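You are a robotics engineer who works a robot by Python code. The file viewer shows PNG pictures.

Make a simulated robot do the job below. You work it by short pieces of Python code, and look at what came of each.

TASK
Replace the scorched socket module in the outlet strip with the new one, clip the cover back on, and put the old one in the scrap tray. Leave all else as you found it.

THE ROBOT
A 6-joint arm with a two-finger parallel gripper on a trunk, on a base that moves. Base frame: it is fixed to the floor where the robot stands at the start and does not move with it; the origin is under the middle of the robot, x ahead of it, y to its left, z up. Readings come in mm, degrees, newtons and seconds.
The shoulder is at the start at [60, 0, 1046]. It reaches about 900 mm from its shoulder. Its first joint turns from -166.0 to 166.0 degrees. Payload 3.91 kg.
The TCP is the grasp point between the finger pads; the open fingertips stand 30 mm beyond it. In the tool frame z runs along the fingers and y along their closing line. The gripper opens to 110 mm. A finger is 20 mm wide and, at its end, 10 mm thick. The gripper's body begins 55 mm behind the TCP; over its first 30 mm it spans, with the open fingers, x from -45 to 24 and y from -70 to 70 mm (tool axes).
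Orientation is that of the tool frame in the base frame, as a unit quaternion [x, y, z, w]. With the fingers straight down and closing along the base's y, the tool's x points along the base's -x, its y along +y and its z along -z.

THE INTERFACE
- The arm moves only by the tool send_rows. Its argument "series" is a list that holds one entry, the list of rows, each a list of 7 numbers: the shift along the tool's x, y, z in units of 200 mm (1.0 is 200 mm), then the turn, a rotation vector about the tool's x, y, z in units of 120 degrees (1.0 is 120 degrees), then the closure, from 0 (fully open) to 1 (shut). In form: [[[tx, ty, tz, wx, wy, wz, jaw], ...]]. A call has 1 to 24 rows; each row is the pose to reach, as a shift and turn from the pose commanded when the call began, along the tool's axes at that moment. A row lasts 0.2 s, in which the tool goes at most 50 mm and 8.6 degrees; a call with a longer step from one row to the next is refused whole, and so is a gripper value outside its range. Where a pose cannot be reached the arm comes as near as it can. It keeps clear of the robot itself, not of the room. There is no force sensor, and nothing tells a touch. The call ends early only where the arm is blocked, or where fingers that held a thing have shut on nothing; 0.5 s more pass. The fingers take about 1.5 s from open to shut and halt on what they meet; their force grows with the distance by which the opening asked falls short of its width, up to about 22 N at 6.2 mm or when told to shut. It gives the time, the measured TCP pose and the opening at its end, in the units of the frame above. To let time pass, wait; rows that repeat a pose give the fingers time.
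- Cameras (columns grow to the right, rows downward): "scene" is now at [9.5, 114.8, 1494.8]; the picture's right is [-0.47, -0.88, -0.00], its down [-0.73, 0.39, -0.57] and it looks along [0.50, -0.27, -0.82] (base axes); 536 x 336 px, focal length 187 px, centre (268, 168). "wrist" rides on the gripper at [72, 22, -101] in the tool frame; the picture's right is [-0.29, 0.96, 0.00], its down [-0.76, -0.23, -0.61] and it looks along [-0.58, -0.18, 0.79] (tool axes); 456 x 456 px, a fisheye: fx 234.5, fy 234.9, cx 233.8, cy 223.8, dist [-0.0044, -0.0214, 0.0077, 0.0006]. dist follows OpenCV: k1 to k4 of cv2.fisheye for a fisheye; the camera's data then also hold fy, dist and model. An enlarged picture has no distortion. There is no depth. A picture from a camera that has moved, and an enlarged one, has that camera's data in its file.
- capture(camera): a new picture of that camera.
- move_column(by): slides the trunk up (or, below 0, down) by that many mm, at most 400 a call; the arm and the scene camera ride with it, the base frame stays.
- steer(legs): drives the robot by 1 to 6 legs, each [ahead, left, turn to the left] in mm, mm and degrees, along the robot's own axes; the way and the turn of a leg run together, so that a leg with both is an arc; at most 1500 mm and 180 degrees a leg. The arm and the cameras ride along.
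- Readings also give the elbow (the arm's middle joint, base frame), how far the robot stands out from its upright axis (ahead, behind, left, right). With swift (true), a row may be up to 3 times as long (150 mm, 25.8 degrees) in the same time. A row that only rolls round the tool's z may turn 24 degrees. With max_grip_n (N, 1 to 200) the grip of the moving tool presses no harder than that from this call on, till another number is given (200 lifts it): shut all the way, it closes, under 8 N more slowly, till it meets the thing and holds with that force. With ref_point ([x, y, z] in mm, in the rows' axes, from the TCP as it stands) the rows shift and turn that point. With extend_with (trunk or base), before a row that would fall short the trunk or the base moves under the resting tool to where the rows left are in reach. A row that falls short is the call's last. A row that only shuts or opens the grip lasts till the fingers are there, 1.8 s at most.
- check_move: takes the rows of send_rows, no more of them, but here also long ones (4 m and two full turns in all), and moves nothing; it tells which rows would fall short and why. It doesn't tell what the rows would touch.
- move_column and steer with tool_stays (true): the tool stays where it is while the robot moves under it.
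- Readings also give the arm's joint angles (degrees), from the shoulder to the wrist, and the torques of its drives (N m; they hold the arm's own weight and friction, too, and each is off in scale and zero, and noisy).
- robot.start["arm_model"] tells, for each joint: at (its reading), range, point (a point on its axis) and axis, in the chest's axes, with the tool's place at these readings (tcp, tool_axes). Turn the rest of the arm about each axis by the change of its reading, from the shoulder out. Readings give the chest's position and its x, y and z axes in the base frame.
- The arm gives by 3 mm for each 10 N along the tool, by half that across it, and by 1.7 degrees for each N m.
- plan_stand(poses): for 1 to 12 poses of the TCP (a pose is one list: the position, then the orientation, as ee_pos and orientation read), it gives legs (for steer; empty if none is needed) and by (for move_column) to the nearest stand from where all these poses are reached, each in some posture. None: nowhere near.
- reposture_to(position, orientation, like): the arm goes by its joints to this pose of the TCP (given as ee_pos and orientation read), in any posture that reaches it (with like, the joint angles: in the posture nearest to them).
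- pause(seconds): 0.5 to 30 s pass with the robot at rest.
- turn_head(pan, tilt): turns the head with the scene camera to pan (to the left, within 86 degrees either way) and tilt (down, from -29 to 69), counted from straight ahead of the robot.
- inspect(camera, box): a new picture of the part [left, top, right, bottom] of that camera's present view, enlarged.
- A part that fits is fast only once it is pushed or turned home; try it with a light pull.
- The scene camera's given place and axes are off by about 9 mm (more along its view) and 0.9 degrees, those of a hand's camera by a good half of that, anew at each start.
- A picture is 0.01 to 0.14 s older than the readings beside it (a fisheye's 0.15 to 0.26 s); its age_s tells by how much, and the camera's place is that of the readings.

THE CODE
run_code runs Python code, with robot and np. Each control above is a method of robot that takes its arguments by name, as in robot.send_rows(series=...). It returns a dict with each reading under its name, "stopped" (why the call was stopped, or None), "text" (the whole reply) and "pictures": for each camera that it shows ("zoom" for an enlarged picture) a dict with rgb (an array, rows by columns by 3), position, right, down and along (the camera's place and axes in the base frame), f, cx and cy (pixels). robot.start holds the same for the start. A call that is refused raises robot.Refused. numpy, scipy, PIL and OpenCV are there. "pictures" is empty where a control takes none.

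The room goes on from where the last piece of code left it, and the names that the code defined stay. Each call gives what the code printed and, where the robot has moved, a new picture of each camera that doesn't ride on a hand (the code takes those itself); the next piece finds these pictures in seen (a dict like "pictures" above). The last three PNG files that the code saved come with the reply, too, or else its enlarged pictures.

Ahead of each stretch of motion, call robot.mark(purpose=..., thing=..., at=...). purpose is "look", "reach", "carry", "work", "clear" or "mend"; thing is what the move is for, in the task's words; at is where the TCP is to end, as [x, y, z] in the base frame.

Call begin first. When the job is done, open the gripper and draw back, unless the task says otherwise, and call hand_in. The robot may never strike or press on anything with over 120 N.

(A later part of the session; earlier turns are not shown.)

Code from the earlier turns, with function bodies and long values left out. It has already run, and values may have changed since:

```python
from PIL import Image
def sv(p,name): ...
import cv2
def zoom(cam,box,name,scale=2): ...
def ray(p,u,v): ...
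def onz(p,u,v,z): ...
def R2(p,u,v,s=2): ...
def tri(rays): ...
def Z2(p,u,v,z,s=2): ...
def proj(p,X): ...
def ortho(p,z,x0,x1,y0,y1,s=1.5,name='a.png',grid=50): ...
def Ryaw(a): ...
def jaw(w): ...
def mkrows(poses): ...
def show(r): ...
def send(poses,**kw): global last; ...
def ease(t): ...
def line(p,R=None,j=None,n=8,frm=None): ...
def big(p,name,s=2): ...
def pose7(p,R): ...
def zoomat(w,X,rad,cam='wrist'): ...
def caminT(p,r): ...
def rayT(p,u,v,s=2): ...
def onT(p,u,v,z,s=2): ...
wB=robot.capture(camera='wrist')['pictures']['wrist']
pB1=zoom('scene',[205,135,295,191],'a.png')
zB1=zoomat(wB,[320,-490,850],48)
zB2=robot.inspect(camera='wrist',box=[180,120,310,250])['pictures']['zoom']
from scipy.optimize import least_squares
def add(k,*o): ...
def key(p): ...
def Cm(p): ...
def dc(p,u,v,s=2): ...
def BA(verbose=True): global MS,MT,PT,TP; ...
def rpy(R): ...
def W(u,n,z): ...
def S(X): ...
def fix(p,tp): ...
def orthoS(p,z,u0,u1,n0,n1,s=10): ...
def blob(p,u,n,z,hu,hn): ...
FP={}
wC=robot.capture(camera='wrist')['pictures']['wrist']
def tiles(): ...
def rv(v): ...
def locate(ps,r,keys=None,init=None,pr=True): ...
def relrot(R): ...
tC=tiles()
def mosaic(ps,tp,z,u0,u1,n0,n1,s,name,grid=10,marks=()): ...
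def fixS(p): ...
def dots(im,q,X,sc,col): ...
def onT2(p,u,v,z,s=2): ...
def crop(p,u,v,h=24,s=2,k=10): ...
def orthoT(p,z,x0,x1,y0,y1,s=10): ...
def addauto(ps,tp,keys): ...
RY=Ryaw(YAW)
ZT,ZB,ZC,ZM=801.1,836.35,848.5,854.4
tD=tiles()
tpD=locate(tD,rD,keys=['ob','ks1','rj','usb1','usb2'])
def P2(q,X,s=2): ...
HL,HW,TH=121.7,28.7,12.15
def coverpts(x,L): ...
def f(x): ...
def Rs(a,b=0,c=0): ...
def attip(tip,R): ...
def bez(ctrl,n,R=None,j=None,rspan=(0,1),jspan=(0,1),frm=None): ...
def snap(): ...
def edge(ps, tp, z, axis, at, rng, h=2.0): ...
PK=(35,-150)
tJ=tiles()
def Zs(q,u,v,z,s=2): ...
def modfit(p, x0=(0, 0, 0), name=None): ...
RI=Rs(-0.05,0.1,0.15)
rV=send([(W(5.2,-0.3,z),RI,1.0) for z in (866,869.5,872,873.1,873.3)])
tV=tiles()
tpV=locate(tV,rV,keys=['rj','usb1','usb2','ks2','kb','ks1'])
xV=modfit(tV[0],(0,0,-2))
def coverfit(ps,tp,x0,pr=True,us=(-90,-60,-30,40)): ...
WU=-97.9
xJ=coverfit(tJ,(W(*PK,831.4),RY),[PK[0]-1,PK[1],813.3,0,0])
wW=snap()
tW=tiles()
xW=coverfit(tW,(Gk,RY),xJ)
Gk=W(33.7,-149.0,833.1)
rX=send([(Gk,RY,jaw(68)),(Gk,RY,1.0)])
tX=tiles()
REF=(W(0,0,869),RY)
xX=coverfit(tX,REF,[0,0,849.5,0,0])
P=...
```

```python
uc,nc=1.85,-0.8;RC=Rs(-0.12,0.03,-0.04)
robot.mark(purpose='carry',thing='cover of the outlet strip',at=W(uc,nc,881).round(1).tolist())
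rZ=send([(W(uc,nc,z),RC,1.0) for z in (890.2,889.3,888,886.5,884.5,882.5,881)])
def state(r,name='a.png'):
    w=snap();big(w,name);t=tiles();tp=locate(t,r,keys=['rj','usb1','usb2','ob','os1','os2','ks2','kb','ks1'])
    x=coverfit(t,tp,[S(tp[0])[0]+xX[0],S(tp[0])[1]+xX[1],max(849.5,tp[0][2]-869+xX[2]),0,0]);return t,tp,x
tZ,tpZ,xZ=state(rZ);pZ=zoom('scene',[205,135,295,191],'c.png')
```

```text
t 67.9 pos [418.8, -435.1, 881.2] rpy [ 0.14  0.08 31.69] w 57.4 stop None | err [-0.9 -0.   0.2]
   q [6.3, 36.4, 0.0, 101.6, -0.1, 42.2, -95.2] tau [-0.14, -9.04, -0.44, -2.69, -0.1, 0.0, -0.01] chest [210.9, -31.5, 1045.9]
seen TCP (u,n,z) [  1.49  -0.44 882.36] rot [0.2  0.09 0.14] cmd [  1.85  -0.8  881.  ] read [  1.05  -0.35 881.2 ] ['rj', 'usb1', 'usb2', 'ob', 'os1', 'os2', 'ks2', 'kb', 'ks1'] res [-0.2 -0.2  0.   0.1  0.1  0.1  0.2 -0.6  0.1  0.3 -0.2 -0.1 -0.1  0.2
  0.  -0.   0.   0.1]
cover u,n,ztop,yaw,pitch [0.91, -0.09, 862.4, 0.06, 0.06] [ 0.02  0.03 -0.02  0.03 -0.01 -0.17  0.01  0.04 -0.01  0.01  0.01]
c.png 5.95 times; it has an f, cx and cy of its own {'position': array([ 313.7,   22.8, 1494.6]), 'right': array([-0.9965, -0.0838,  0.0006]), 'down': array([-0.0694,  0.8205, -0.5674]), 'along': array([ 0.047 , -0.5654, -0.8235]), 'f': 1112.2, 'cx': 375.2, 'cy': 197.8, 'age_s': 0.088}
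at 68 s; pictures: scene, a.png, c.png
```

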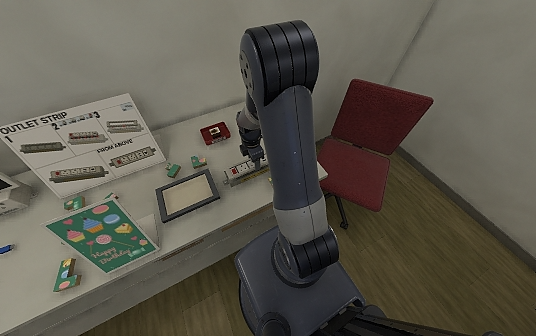

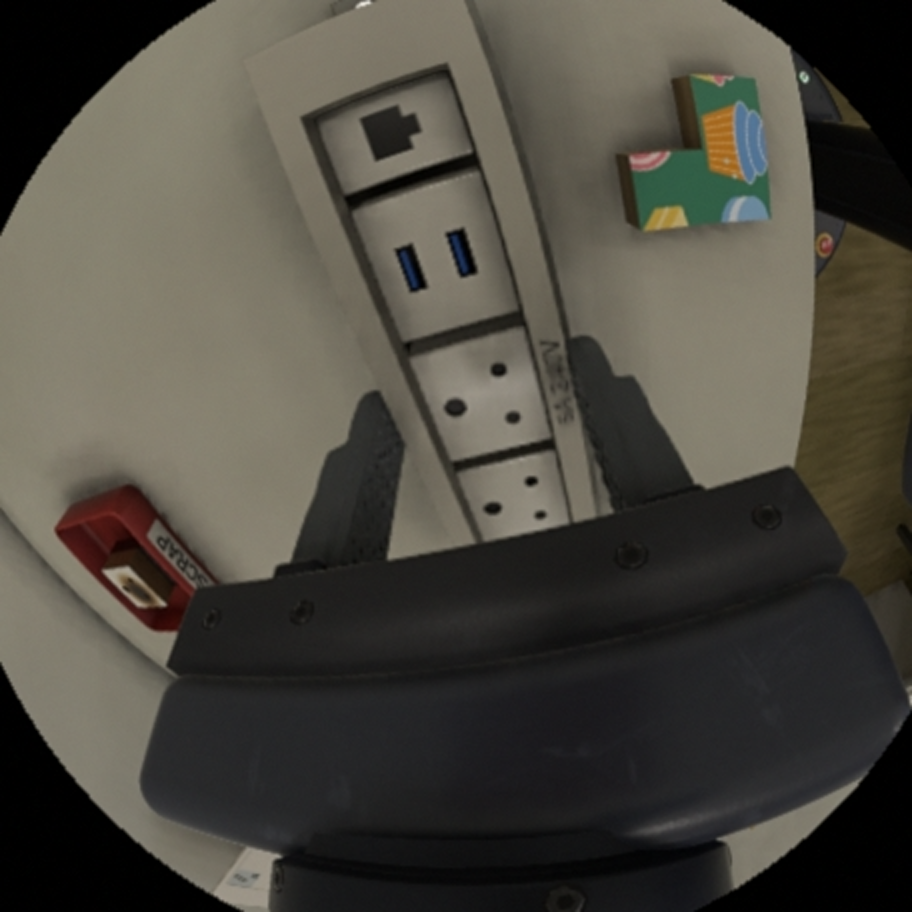

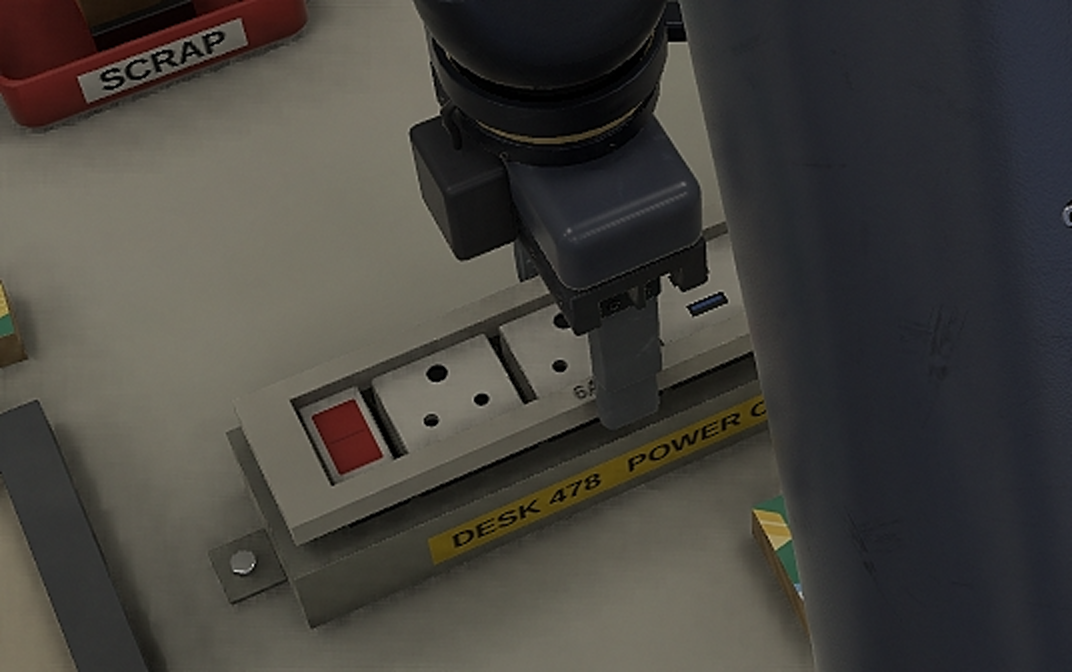

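```python
uc,nc=1.1,-0.55
robot.mark(purpose='work',thing='cover of the outlet strip',at=W(uc,nc,869.4).round(1).tolist())
r1=send([(W(uc,nc,z),RC,1.0) for z in (879,876,873,870.5,868,865.5,863,861.3,861)])
t1,tp1,x1=state(r1);p1_=zoom('scene',[205,135,295,191],'c.png')
```

```text
t 69.7 pos [417.9, -435.0, 868.9] rpy [ 0.    0.   31.69] w 57.4 stop None | err [-1.   0.2  7.9]
   q [6.5, 38.2, 0.0, 101.6, 0.0, 40.3, -95.3] tau [-0.09, -4.52, -0.35, 0.65, -0.41, -0.03, 0.11] chest [210.0, -30.7, 1045.6]
seen TCP (u,n,z) [  0.7   -0.28 869.03] rot [0.05 0.03 0.17] cmd [  1.1   -0.55 861.  ] read [  0.34   0.2  868.9 ] ['rj', 'usb1', 'usb2', 'ob', 'os1', 'os2', 'ks1'] res [-0.2 -0.1  0.1  0.2  0.1  0.2  0.  -0.7 -0.   0.1 -0.2 -0.   0.1  0.3]
cover u,n,ztop,yaw,pitch [0.24, 0.02, 849.47, 0.11, -0.08] [ 0.03  0.04 -0.03  0.02 -0.02 -0.38  0.02  0.04 -0.02  0.02 -0.01]
c.png 5.95 times; it has an f, cx and cy of its own {'position': array([ 313.1,   24. , 1494.9]), 'right': array([-0.9965, -0.0839,  0.0003]), 'down': array([-0.0692,  0.8201, -0.5681]), 'along': array([ 0.0474, -0.5661, -0.823 ]), 'f': 1112.2, 'cx': 375.2, 'cy': 197.8, 'age_s': 0.108}
at 70 s; pictures: scene, a.png, c.png
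```

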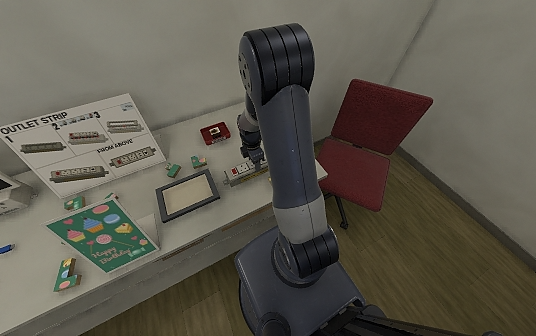

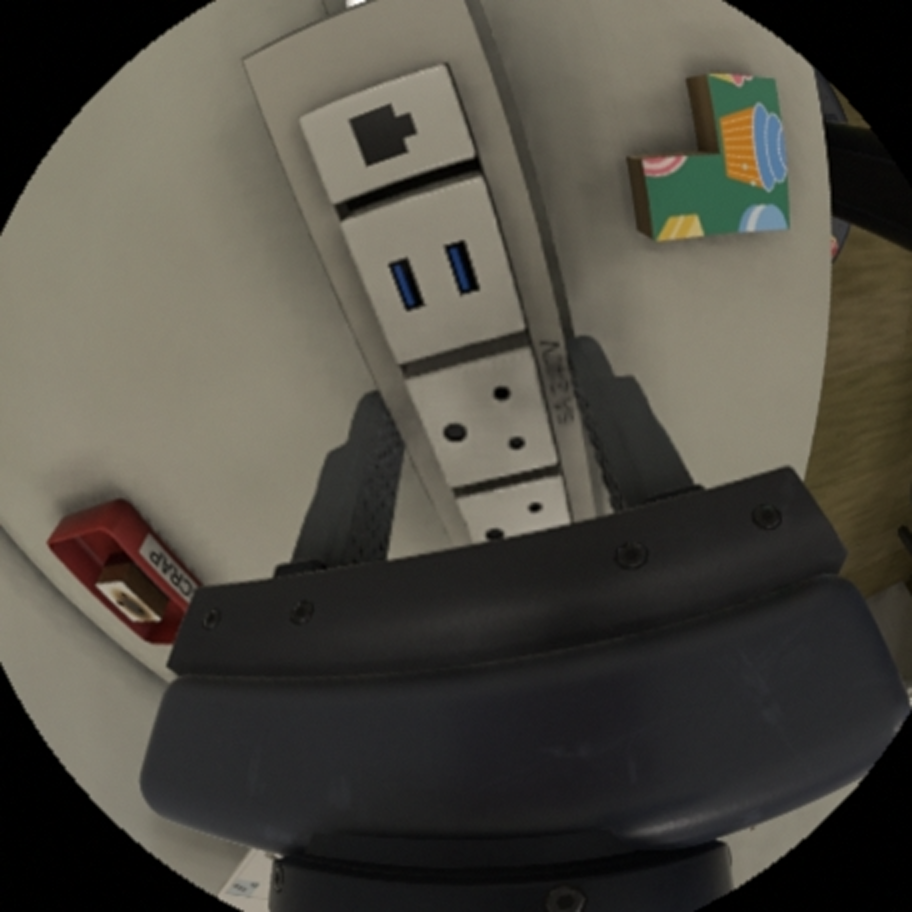

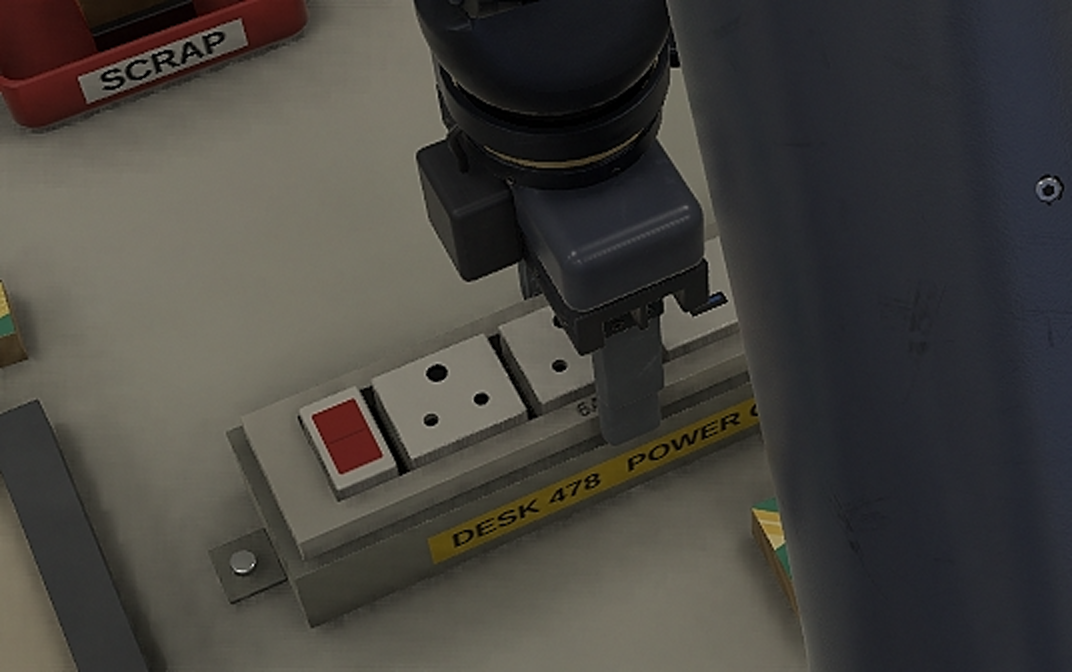

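```python
uc,nc=0.8,-0.35
robot.mark(purpose='work',thing='cover of the outlet strip',at=W(uc,nc,869.2).round(1).tolist())
r2=send([(W(uc,nc,z),RC,1.0) for z in (864.3,867.8,870.4,871.6,871.8)])
t2,tp2,x2=state(r2);p2_=zoom('scene',[205,135,295,191],'c.png')
```

```text
t 70.8 pos [417.9, -435.0, 868.9] rpy [ 0.    0.   31.69] w 57.4 stop None | err [-0.7  0.2 -2.9]
   q [6.5, 37.9, 0.0, 101.9, 0.0, 40.3, -95.4] tau [-0.12, -10.79, -0.39, -2.84, -0.51, 0.61, 0.15] chest [212.3, -32.6, 1045.5]
seen TCP (u,n,z) [  0.69  -0.27 869.04] rot [0.06 0.02 0.18] cmd [  0.8   -0.35 871.8 ] read [  0.34   0.2  868.9 ] ['rj', 'usb1', 'usb2', 'ob', 'os1', 'os2', 'ks1'] res [-0.2 -0.1  0.1  0.1  0.   0.1  0.1 -0.7  0.   0.1 -0.2 -0.   0.   0.3]
cover u,n,ztop,yaw,pitch [0.22, 0.01, 849.52, 0.12, -0.14] [ 0.03  0.03 -0.02  0.03 -0.03 -0.37  0.02  0.04 -0.02  0.02 -0.01]
c.png 5.95 times; it has an f, cx and cy of its own {'position': array([ 314.2,   21.9, 1494.4]), 'right': array([-0.9965, -0.0838,  0.0009]), 'down': array([-0.0695,  0.8208, -0.5669]), 'along': array([ 0.0467, -0.565 , -0.8238]), 'f': 1112.2, 'cx': 375.2, 'cy': 197.8, 'age_s': 0.11}
at 71 s; pictures: scene, a.png, c.png
```

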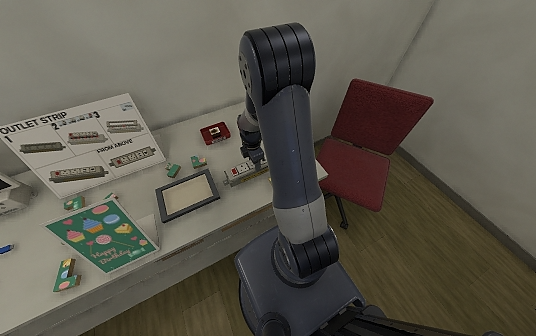

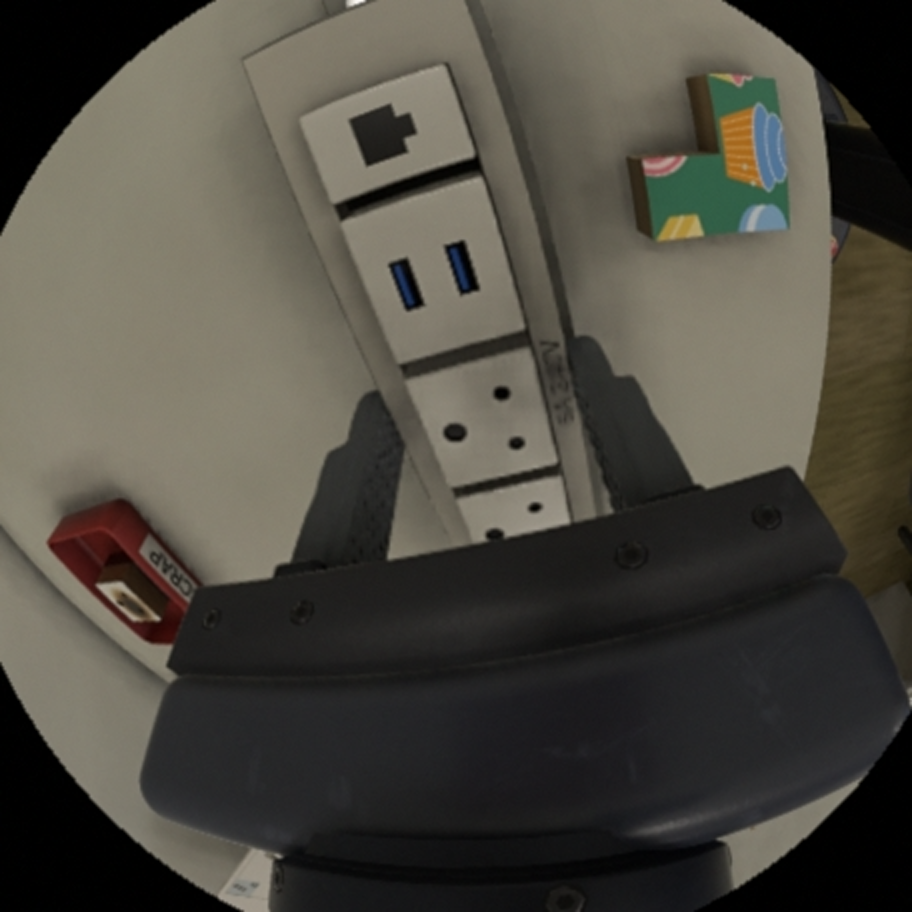

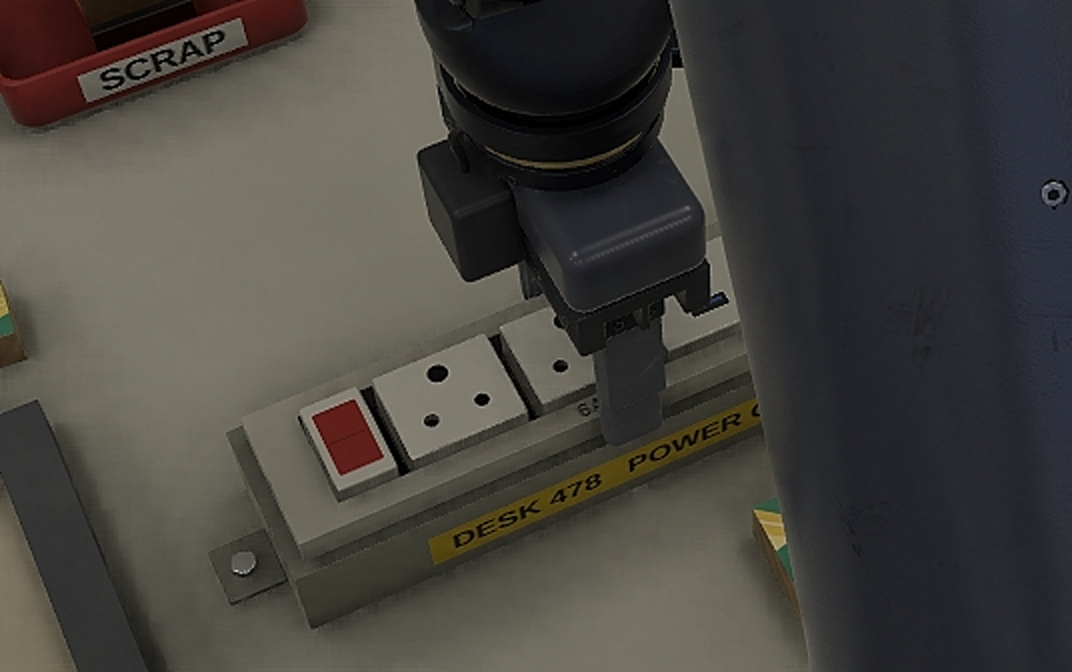

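```python
E=W(0,15,1000)
robot.mark(purpose='clear',thing='cover of the outlet strip',at=E.round(1).tolist())
P=[(W(uc,nc,869.3),RC,1.0),(W(uc,nc,869.3),RC,jaw(78))]
P+=bez([W(uc,nc,930),E],8,j=0.0,jspan=(0.0,0.1),frm=P[-1])
r3=send(P);w3=snap();big(w3,'a.png');t3=tiles();tp3=locate(t3,r3);coverfit(t3,tp3,[0.2,0,849.5,0,0],us=(-90,-60,-30,40,80,105))
p3_=zoom('scene',[190,115,295,195],'c.png')
```

```text
t 74.2 pos [407.8, -421.9, 1000.0] rpy [-0.24  0.42 31.69] w 109.9 stop None | err [-2.1  0.7  0. ]
   q [6.9, 20.7, 0.0, 98.7, -0.2, 60.2, -95.7] tau [-0.06, -7.01, -0.4, -4.43, -0.14, -0.02, 0.01] chest [210.3, -31.8, 1045.4]
seen TCP (u,n,z) [ -0.73  14.72 999.55] rot [-0.32  0.37  0.12] cmd [   0.   15. 1000.] read [  -1.43   16.65 1000.  ] ['ob', 'os1', 'os2', 'kb', 'ks1', 'ks2', 'rj', 'usb1', 'usb2', 'red'] res [ 0.3 -0.2  0.2  0.2 -0.1 -0.   0.  -0.2  0.  -0.1 -0.1  0.  -0.1  0.1
 -0.  -0.  -0.   0.  -0.2  0.3]
cover u,n,ztop,yaw,pitch [0.66, 0.33, 851.28, 0.04, 0.06] [ 0.04  0.   -0.03 -0.   -0.03 -0.    0.01  0.    0.01  0.   -0.   -0.
 -0.01  0.01  0.01]
c.png 4.20 times; it has an f, cx and cy of its own {'position': array([ 313.5,   23.1, 1494.7]), 'right': array([-0.9965, -0.0838,  0.0005]), 'down': array([-0.0693,  0.8204, -0.5676]), 'along': array([ 0.0471, -0.5656, -0.8233]), 'f': 784.4, 'cx': 375.1, 'cy': 222.6, 'age_s': 0.1}
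at 74 s; pictures: scene, a.png, c.png
```

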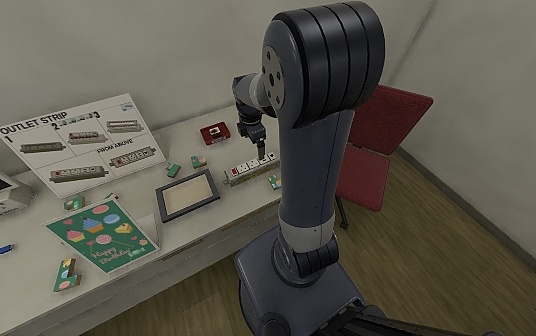

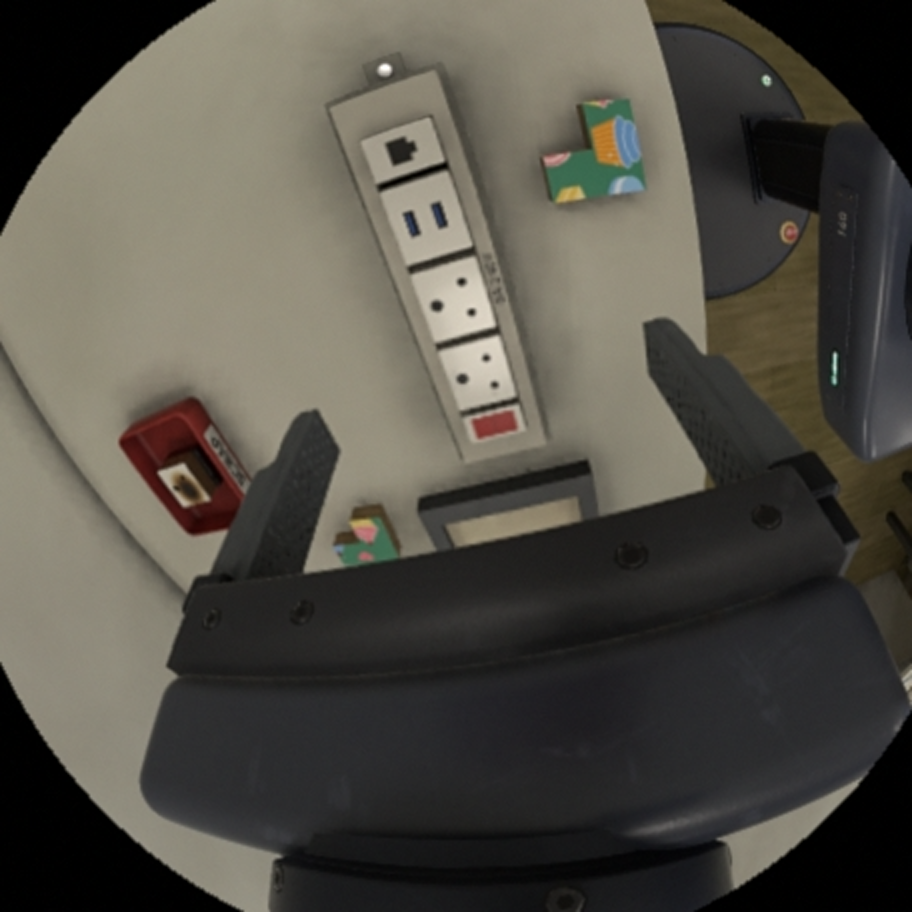

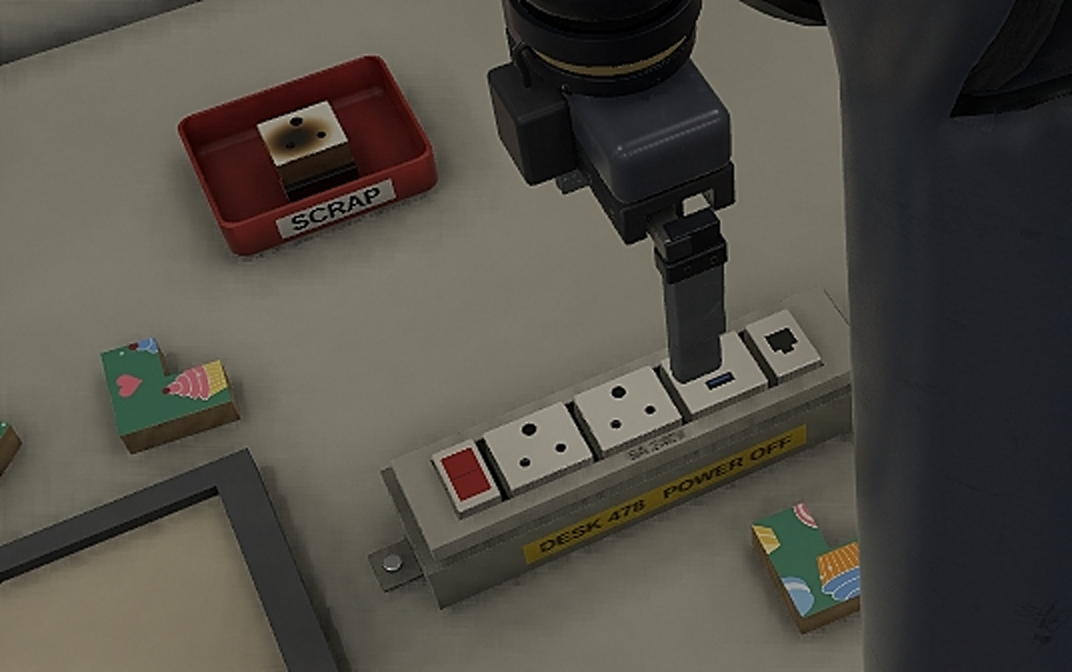

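```python
pf=robot.inspect(camera='scene',box=[205,135,295,191])['pictures']['zoom']
a=np.hstack([p['rgb'][160:325,95:300] for p in (pB1,pf)])
Image.fromarray(cv2.resize(np.clip(a*1.5,0,255).astype(np.uint8),None,fx=3.5,fy=3.5,interpolation=cv2.INTER_CUBIC)).save('a.png')
coverfit([zB2,zB1],TP[key(wB)],[0.2,0,849.5,0,0],us=(-90,-30,40,80,105))
g=lambda p,b:cv2.cvtColor(p['rgb'][b[1]:b[3],b[0]:b[2]],cv2.COLOR_RGB2GRAY).astype(np.float32)
for nm,b in (('cover corner',(138,258,175,284)),('label',(212,245,290,285)),('socket',(200,175,255,220))):
    M=np.eye(2,3,dtype=np.float32);c,M=cv2.findTransformECC(g(pB1,b),g(pf,b),M,cv2.MOTION_TRANSLATION);print(nm,round(c,3),M[:,2].round(2))
```

```text
cover u,n,ztop,yaw,pitch [0.52, 0.01, 850.2, -0.02, -0.04] [-0.   -0.03  0.03 -0.01  0.03  0.04 -0.01 -0.02 -0.02 -0.02  0.02 -0.  ]
cover corner 0.98 [0.09 0.32]
label 0.962 [0.14 0.29]
socket 0.981 [0.15 0.3 ]
at 74 s; pictures: a.png
```

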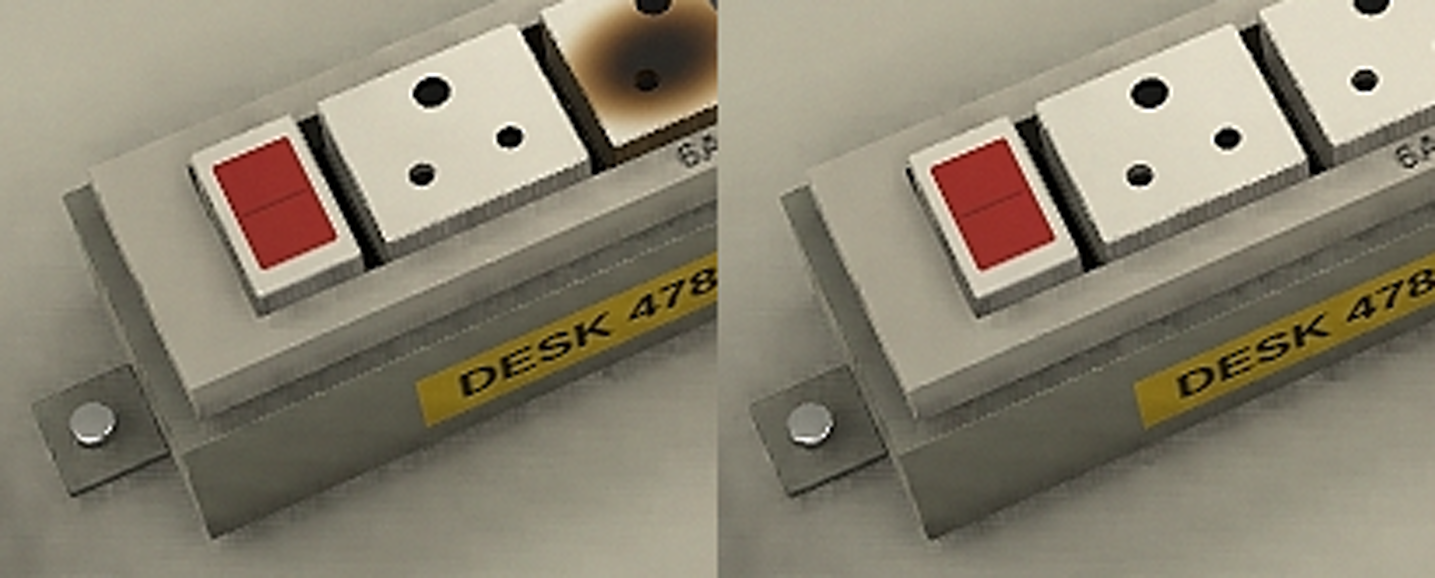

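Request:
hand_in()

```text
Handed in.
```

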